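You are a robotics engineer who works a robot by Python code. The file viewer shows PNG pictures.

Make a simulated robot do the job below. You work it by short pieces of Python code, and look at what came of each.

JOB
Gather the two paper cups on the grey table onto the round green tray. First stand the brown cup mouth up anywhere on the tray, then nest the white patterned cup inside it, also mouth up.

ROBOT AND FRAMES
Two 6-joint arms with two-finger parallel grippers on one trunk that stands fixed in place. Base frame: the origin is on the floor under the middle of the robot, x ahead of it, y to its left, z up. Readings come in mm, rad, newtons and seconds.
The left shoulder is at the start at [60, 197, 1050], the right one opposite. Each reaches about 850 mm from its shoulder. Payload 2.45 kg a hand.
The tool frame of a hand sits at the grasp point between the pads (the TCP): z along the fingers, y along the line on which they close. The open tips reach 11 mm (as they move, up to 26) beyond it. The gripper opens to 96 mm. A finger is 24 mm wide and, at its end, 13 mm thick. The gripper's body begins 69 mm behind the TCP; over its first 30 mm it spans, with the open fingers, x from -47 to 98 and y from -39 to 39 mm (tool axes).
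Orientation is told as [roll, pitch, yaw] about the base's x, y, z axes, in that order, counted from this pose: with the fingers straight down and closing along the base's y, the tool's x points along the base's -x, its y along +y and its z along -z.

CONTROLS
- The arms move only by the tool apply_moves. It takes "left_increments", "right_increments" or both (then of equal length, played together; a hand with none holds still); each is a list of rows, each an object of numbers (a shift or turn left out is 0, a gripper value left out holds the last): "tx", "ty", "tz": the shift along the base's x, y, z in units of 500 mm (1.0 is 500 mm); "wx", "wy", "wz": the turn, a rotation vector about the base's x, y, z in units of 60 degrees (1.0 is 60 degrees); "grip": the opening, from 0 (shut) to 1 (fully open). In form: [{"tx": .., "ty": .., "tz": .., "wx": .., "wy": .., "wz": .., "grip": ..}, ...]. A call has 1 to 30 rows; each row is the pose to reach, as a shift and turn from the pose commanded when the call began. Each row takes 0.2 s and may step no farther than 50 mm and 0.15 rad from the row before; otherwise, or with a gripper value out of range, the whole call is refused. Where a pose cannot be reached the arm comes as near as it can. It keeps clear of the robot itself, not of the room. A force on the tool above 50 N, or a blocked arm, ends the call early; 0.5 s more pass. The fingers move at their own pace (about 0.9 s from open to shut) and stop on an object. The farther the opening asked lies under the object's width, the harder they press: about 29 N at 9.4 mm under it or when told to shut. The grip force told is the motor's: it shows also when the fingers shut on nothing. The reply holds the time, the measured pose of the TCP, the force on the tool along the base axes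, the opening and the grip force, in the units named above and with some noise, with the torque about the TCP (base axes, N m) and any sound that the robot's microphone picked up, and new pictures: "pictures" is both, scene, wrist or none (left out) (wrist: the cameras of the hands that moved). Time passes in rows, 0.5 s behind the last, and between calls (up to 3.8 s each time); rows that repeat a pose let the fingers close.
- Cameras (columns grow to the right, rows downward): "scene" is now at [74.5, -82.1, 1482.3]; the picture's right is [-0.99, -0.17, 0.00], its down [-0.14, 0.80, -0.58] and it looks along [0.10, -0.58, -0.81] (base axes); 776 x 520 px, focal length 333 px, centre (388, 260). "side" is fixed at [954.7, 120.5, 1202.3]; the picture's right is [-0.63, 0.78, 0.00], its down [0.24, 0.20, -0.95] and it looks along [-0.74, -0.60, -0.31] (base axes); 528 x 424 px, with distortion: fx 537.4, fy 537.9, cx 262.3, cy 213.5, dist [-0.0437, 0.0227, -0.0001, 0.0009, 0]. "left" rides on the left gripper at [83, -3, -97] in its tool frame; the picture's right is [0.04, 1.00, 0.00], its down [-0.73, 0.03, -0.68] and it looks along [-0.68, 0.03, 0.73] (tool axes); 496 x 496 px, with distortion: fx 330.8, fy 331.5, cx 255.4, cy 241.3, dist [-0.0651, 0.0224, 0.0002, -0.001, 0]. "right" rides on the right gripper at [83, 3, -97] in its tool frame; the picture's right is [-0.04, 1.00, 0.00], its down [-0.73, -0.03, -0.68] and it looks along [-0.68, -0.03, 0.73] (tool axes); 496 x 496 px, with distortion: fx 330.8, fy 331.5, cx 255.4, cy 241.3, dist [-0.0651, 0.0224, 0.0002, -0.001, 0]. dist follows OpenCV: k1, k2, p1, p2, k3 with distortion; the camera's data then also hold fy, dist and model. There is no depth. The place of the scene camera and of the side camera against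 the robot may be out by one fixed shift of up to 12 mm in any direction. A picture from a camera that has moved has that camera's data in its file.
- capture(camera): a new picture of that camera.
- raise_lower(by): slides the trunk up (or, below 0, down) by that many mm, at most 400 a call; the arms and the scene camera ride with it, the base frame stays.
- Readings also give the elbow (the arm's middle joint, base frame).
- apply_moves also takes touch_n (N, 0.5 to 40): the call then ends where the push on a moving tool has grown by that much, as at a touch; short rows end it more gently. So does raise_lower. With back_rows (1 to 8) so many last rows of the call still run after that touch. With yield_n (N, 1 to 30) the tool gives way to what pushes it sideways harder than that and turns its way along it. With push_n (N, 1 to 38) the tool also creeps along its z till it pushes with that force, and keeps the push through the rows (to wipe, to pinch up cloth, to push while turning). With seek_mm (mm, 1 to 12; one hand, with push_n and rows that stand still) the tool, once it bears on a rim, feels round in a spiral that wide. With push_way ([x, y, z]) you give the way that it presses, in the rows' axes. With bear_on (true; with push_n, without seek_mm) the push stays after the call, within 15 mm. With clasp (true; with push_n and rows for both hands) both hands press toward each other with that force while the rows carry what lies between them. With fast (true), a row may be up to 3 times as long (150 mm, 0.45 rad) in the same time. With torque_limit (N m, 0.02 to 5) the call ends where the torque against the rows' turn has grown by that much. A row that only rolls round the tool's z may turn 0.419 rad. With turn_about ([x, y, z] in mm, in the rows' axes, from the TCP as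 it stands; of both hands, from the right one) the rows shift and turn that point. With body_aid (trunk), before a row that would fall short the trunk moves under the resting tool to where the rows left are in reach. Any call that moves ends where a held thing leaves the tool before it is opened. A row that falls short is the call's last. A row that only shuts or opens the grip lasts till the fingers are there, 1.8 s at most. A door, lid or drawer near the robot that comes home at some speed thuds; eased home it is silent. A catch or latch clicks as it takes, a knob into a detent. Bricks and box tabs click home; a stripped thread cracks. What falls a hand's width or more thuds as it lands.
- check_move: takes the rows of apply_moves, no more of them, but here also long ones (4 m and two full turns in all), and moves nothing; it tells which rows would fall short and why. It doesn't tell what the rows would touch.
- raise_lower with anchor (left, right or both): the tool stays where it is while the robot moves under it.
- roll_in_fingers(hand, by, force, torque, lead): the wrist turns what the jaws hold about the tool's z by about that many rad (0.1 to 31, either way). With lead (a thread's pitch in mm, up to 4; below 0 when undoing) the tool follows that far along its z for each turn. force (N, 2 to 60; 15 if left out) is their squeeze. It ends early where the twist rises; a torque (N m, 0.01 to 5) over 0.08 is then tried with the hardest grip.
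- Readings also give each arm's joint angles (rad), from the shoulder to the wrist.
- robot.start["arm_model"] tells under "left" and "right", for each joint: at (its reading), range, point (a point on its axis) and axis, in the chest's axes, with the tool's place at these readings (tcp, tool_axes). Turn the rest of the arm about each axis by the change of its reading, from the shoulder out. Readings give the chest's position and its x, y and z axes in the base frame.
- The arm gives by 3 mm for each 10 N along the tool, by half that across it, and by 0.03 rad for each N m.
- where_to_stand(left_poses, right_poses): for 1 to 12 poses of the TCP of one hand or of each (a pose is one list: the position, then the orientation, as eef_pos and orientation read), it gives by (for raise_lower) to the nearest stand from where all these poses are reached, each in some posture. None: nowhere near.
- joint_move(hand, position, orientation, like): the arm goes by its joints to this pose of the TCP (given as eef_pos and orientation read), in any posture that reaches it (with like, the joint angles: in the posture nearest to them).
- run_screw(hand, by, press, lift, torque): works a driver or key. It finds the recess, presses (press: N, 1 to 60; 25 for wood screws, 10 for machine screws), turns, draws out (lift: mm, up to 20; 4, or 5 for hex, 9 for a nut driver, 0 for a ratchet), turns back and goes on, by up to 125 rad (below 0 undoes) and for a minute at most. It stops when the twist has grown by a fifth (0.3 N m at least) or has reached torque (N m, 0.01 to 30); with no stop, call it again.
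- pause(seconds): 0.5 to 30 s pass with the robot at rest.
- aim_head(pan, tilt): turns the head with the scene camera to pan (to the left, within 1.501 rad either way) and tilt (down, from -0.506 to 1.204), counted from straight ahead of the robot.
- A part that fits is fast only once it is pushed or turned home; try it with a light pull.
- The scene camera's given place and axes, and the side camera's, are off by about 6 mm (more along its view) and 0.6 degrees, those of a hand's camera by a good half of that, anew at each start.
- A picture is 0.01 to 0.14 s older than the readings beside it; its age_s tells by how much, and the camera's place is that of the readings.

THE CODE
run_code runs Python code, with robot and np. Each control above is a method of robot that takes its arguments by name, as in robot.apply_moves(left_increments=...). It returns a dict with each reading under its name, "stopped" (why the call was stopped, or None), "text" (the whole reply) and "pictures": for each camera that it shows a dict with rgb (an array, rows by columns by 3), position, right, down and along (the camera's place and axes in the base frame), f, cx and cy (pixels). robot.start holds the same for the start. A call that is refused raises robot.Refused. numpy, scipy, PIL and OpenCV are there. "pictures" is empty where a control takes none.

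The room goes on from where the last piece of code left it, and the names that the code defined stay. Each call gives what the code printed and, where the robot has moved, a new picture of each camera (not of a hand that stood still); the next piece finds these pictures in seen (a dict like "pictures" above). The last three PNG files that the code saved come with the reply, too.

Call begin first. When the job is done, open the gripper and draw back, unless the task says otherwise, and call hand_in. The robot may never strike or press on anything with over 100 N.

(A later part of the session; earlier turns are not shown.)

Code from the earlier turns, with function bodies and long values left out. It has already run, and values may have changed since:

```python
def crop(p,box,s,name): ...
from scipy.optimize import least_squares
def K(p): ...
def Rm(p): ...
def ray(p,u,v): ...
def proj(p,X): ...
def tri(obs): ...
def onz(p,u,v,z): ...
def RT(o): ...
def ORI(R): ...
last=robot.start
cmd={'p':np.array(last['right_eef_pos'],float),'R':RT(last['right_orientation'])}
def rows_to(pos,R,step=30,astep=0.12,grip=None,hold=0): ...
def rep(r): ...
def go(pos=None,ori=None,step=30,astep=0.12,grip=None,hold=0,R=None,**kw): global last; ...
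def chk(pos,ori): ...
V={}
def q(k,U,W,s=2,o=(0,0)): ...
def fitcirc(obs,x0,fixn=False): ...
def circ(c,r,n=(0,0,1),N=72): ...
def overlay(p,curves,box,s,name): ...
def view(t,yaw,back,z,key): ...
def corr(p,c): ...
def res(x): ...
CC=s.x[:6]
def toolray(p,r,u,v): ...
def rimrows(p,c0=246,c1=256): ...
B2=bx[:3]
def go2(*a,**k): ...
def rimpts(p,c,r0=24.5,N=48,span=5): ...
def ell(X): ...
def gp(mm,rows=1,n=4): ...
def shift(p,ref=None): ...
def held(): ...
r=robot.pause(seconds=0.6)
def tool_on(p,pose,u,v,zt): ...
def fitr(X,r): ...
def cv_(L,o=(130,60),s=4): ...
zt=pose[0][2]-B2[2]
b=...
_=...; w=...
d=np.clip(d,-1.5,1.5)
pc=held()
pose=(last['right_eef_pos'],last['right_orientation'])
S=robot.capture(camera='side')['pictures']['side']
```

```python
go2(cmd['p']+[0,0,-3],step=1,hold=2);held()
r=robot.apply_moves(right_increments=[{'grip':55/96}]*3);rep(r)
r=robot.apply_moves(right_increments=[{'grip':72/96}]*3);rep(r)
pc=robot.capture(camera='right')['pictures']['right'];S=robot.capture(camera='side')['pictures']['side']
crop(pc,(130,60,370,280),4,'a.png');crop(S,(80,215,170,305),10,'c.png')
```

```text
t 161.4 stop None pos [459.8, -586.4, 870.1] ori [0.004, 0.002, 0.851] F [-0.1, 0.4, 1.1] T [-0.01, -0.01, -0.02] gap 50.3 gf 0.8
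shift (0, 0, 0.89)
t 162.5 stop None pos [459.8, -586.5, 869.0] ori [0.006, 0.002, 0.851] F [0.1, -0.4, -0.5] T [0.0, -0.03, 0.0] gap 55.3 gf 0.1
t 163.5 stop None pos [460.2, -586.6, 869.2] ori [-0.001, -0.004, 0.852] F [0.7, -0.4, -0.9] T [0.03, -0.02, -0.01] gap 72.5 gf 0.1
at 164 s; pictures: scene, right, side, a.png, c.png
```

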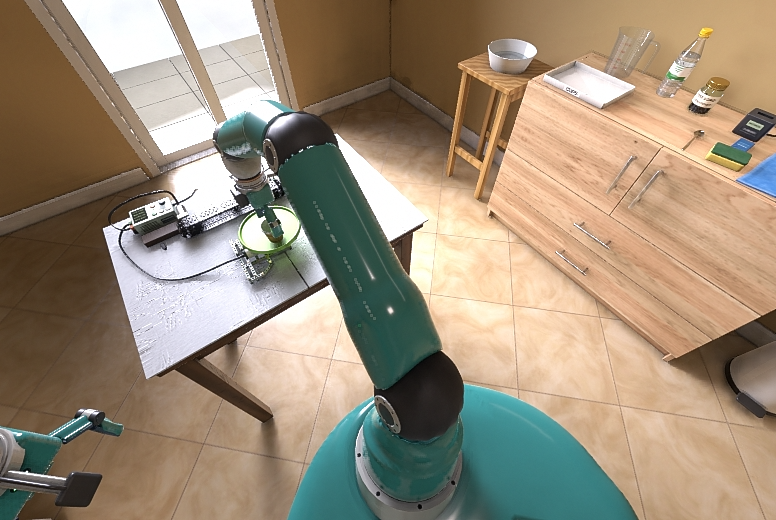

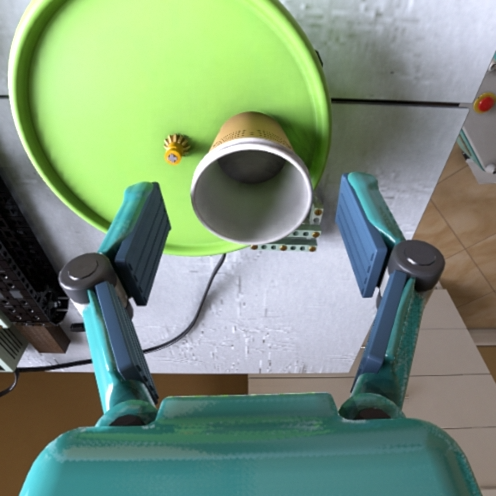

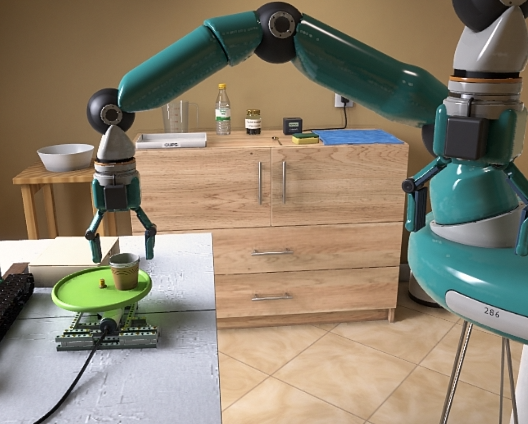

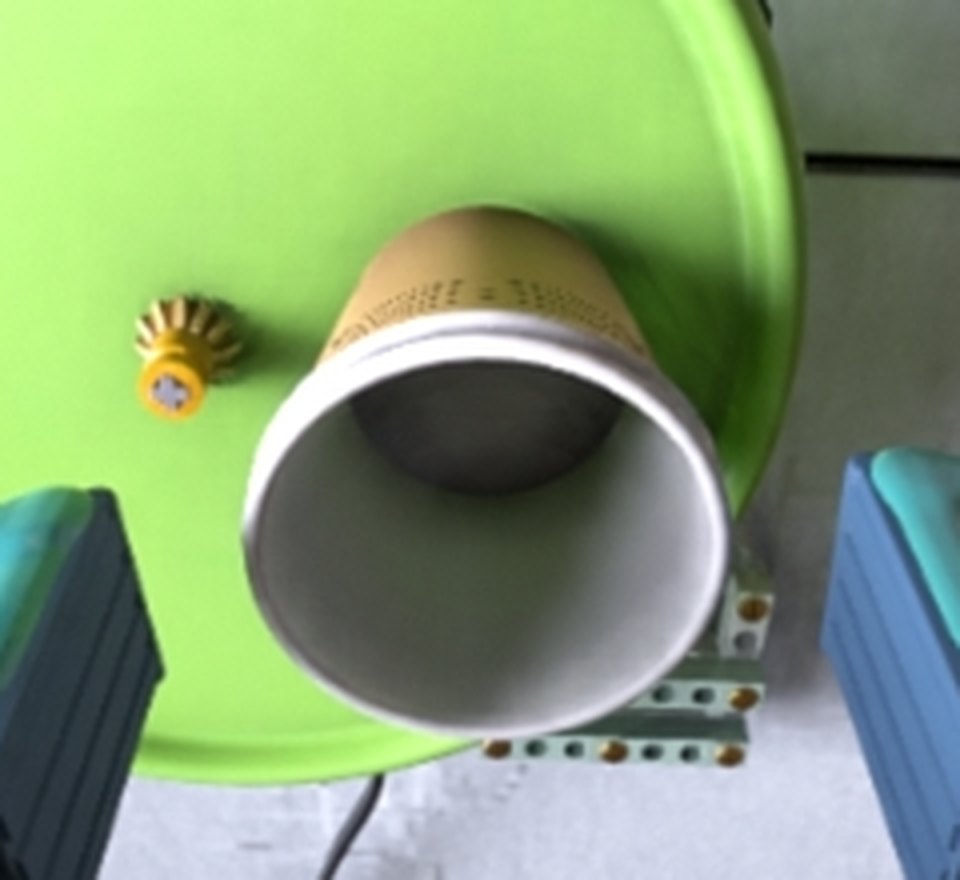

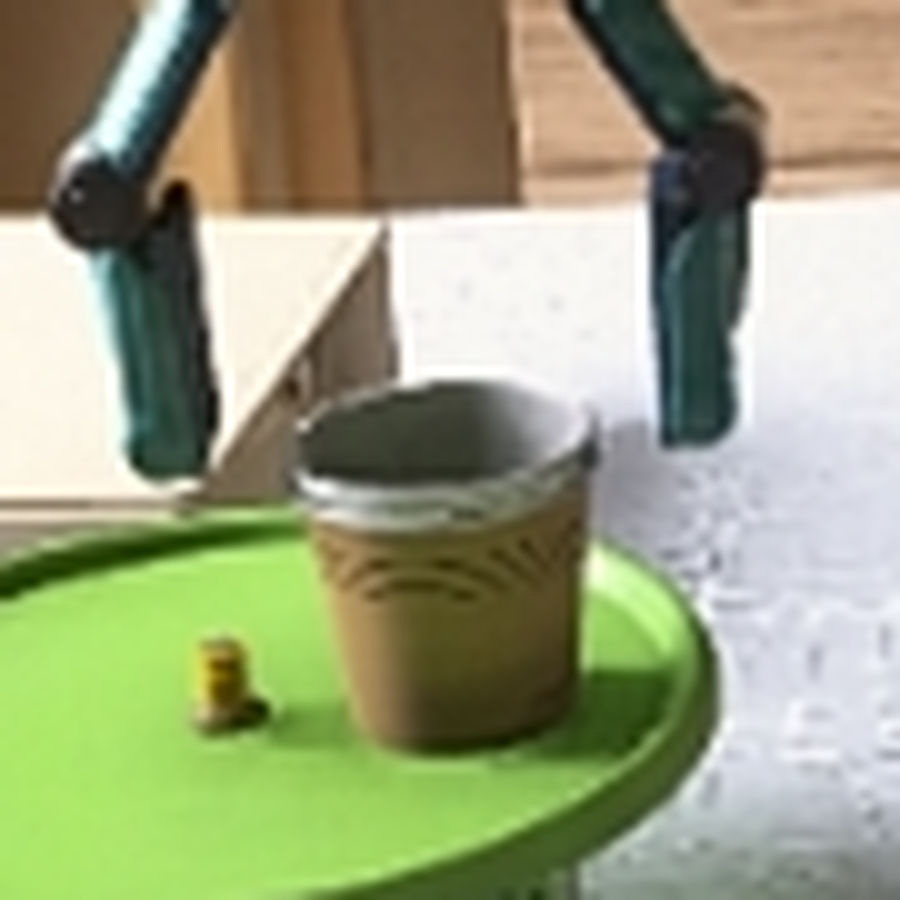

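```python
go2(cmd['p']+[0,0,70],step=10,grip=1.0,hold=1)
go2([440,-567,940],[0,0,-0.8],hold=3)
V['f']=robot.capture(camera='right')['pictures']['right'];print(ell(rimpts(V['f'],[B2[0],B2[1],851],span=3.5)))
go2([330,-460,1010],[0,0,-0.8],hold=2)
robot.pause(seconds=5)
S=robot.capture(camera='side')['pictures']['side']
crop(V['f'],(130,30,380,280),4,'a.png');crop(S,(0,210,260,424),4,'c.png')
```

```text
t 165.3 stop None pos [459.4, -585.0, 939.9] ori [-0.001, -0.004, 0.852] F [0.3, 1.2, 0.9] T [0.0, -0.02, 0.01] gap 95.9 gf 0.1
t 168.8 stop None pos [440.9, -568.1, 939.8] ori [-0.003, -0.001, -0.803] F [-0.7, 0.2, -0.3] T [-0.02, 0.0, 0.0] gap 95.9 gf 0.0
{'c': array([ 459.7, -588.3]), 'dmax': np.float64(49.6), 'dmin': np.float64(49.2), 'longaxis': np.float64(-0.94), 'mad': np.float64(0.06)}
t 170.6 stop None pos [330.8, -460.9, 1008.8] ori [-0.003, -0.001, -0.803] F [-0.4, 0.0, -0.4] T [0.03, 0.03, -0.01] gap 95.9 gf 0.1
at 176 s; pictures: scene, right, side, a.png, c.png
```

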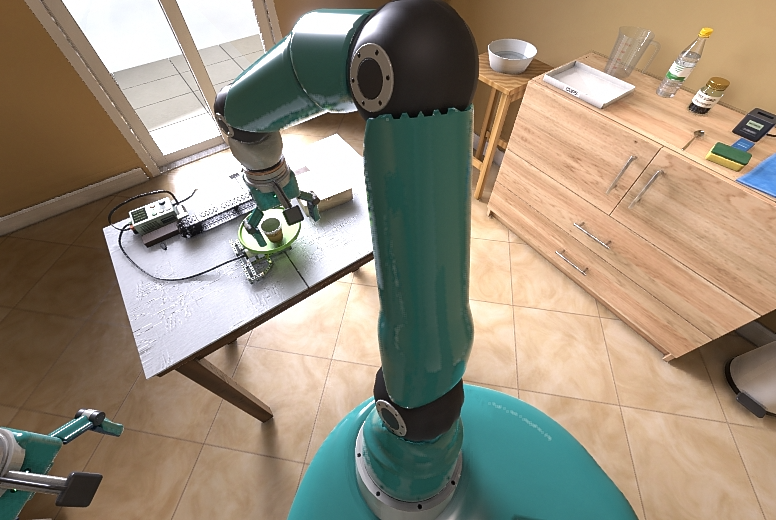

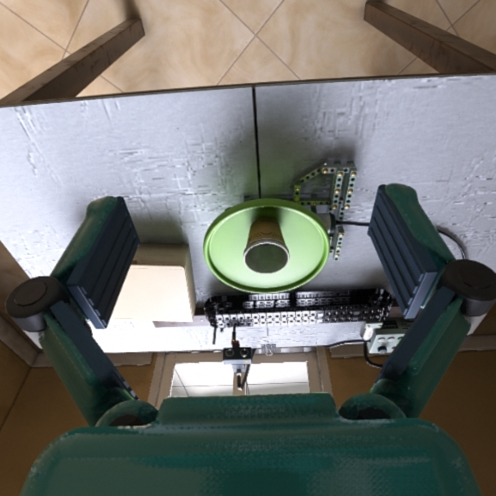

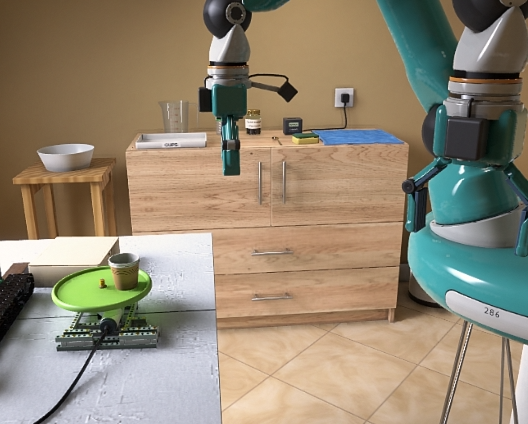

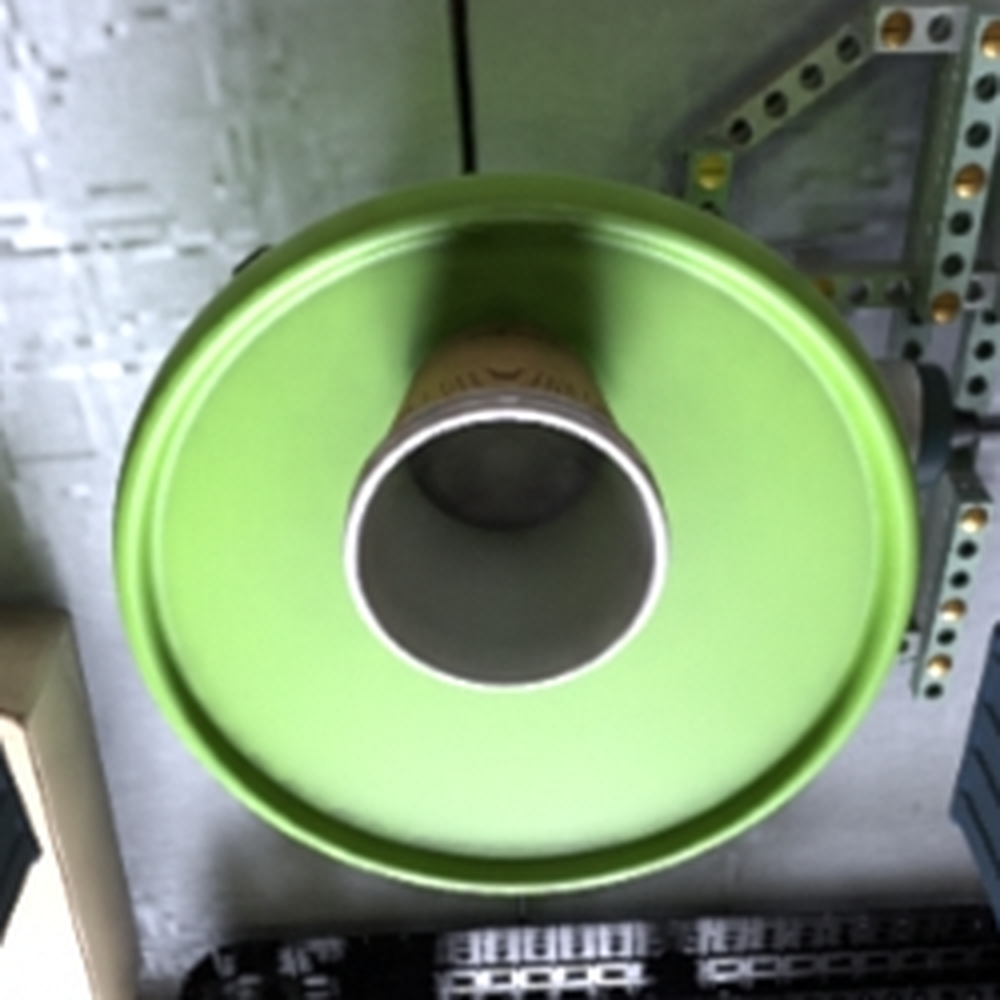

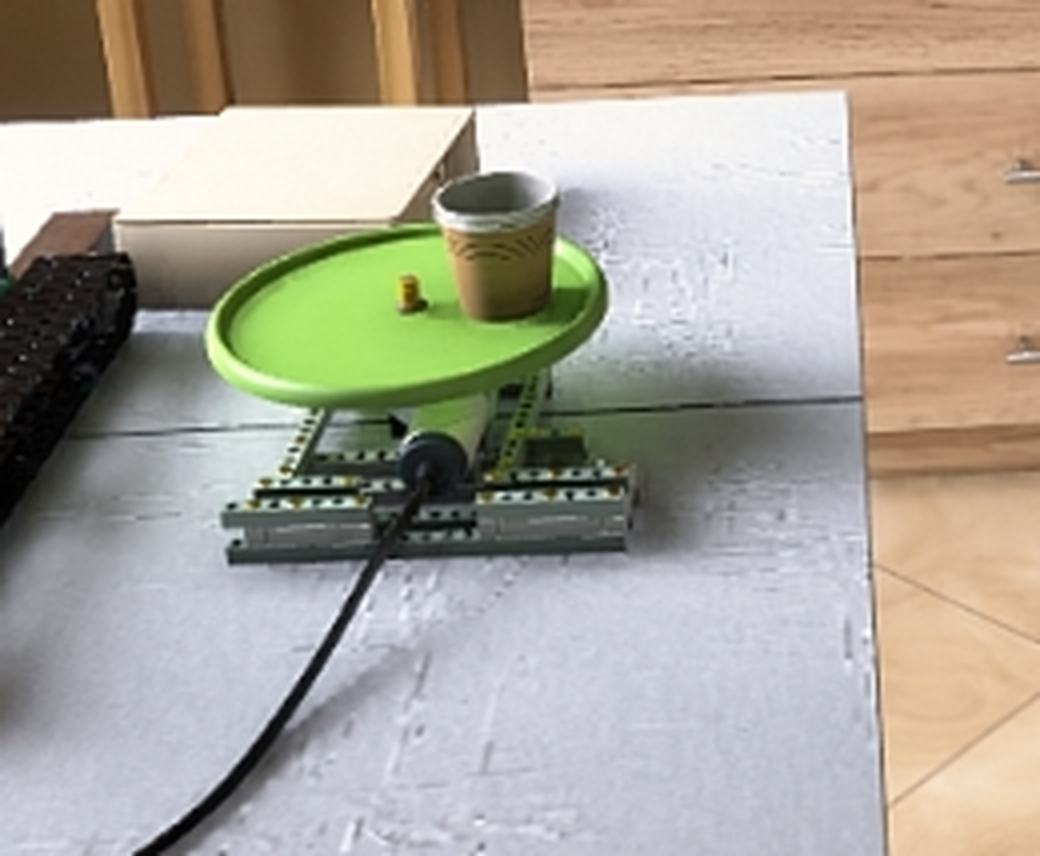

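Request:
hand_in()

```text
Handed in.
```

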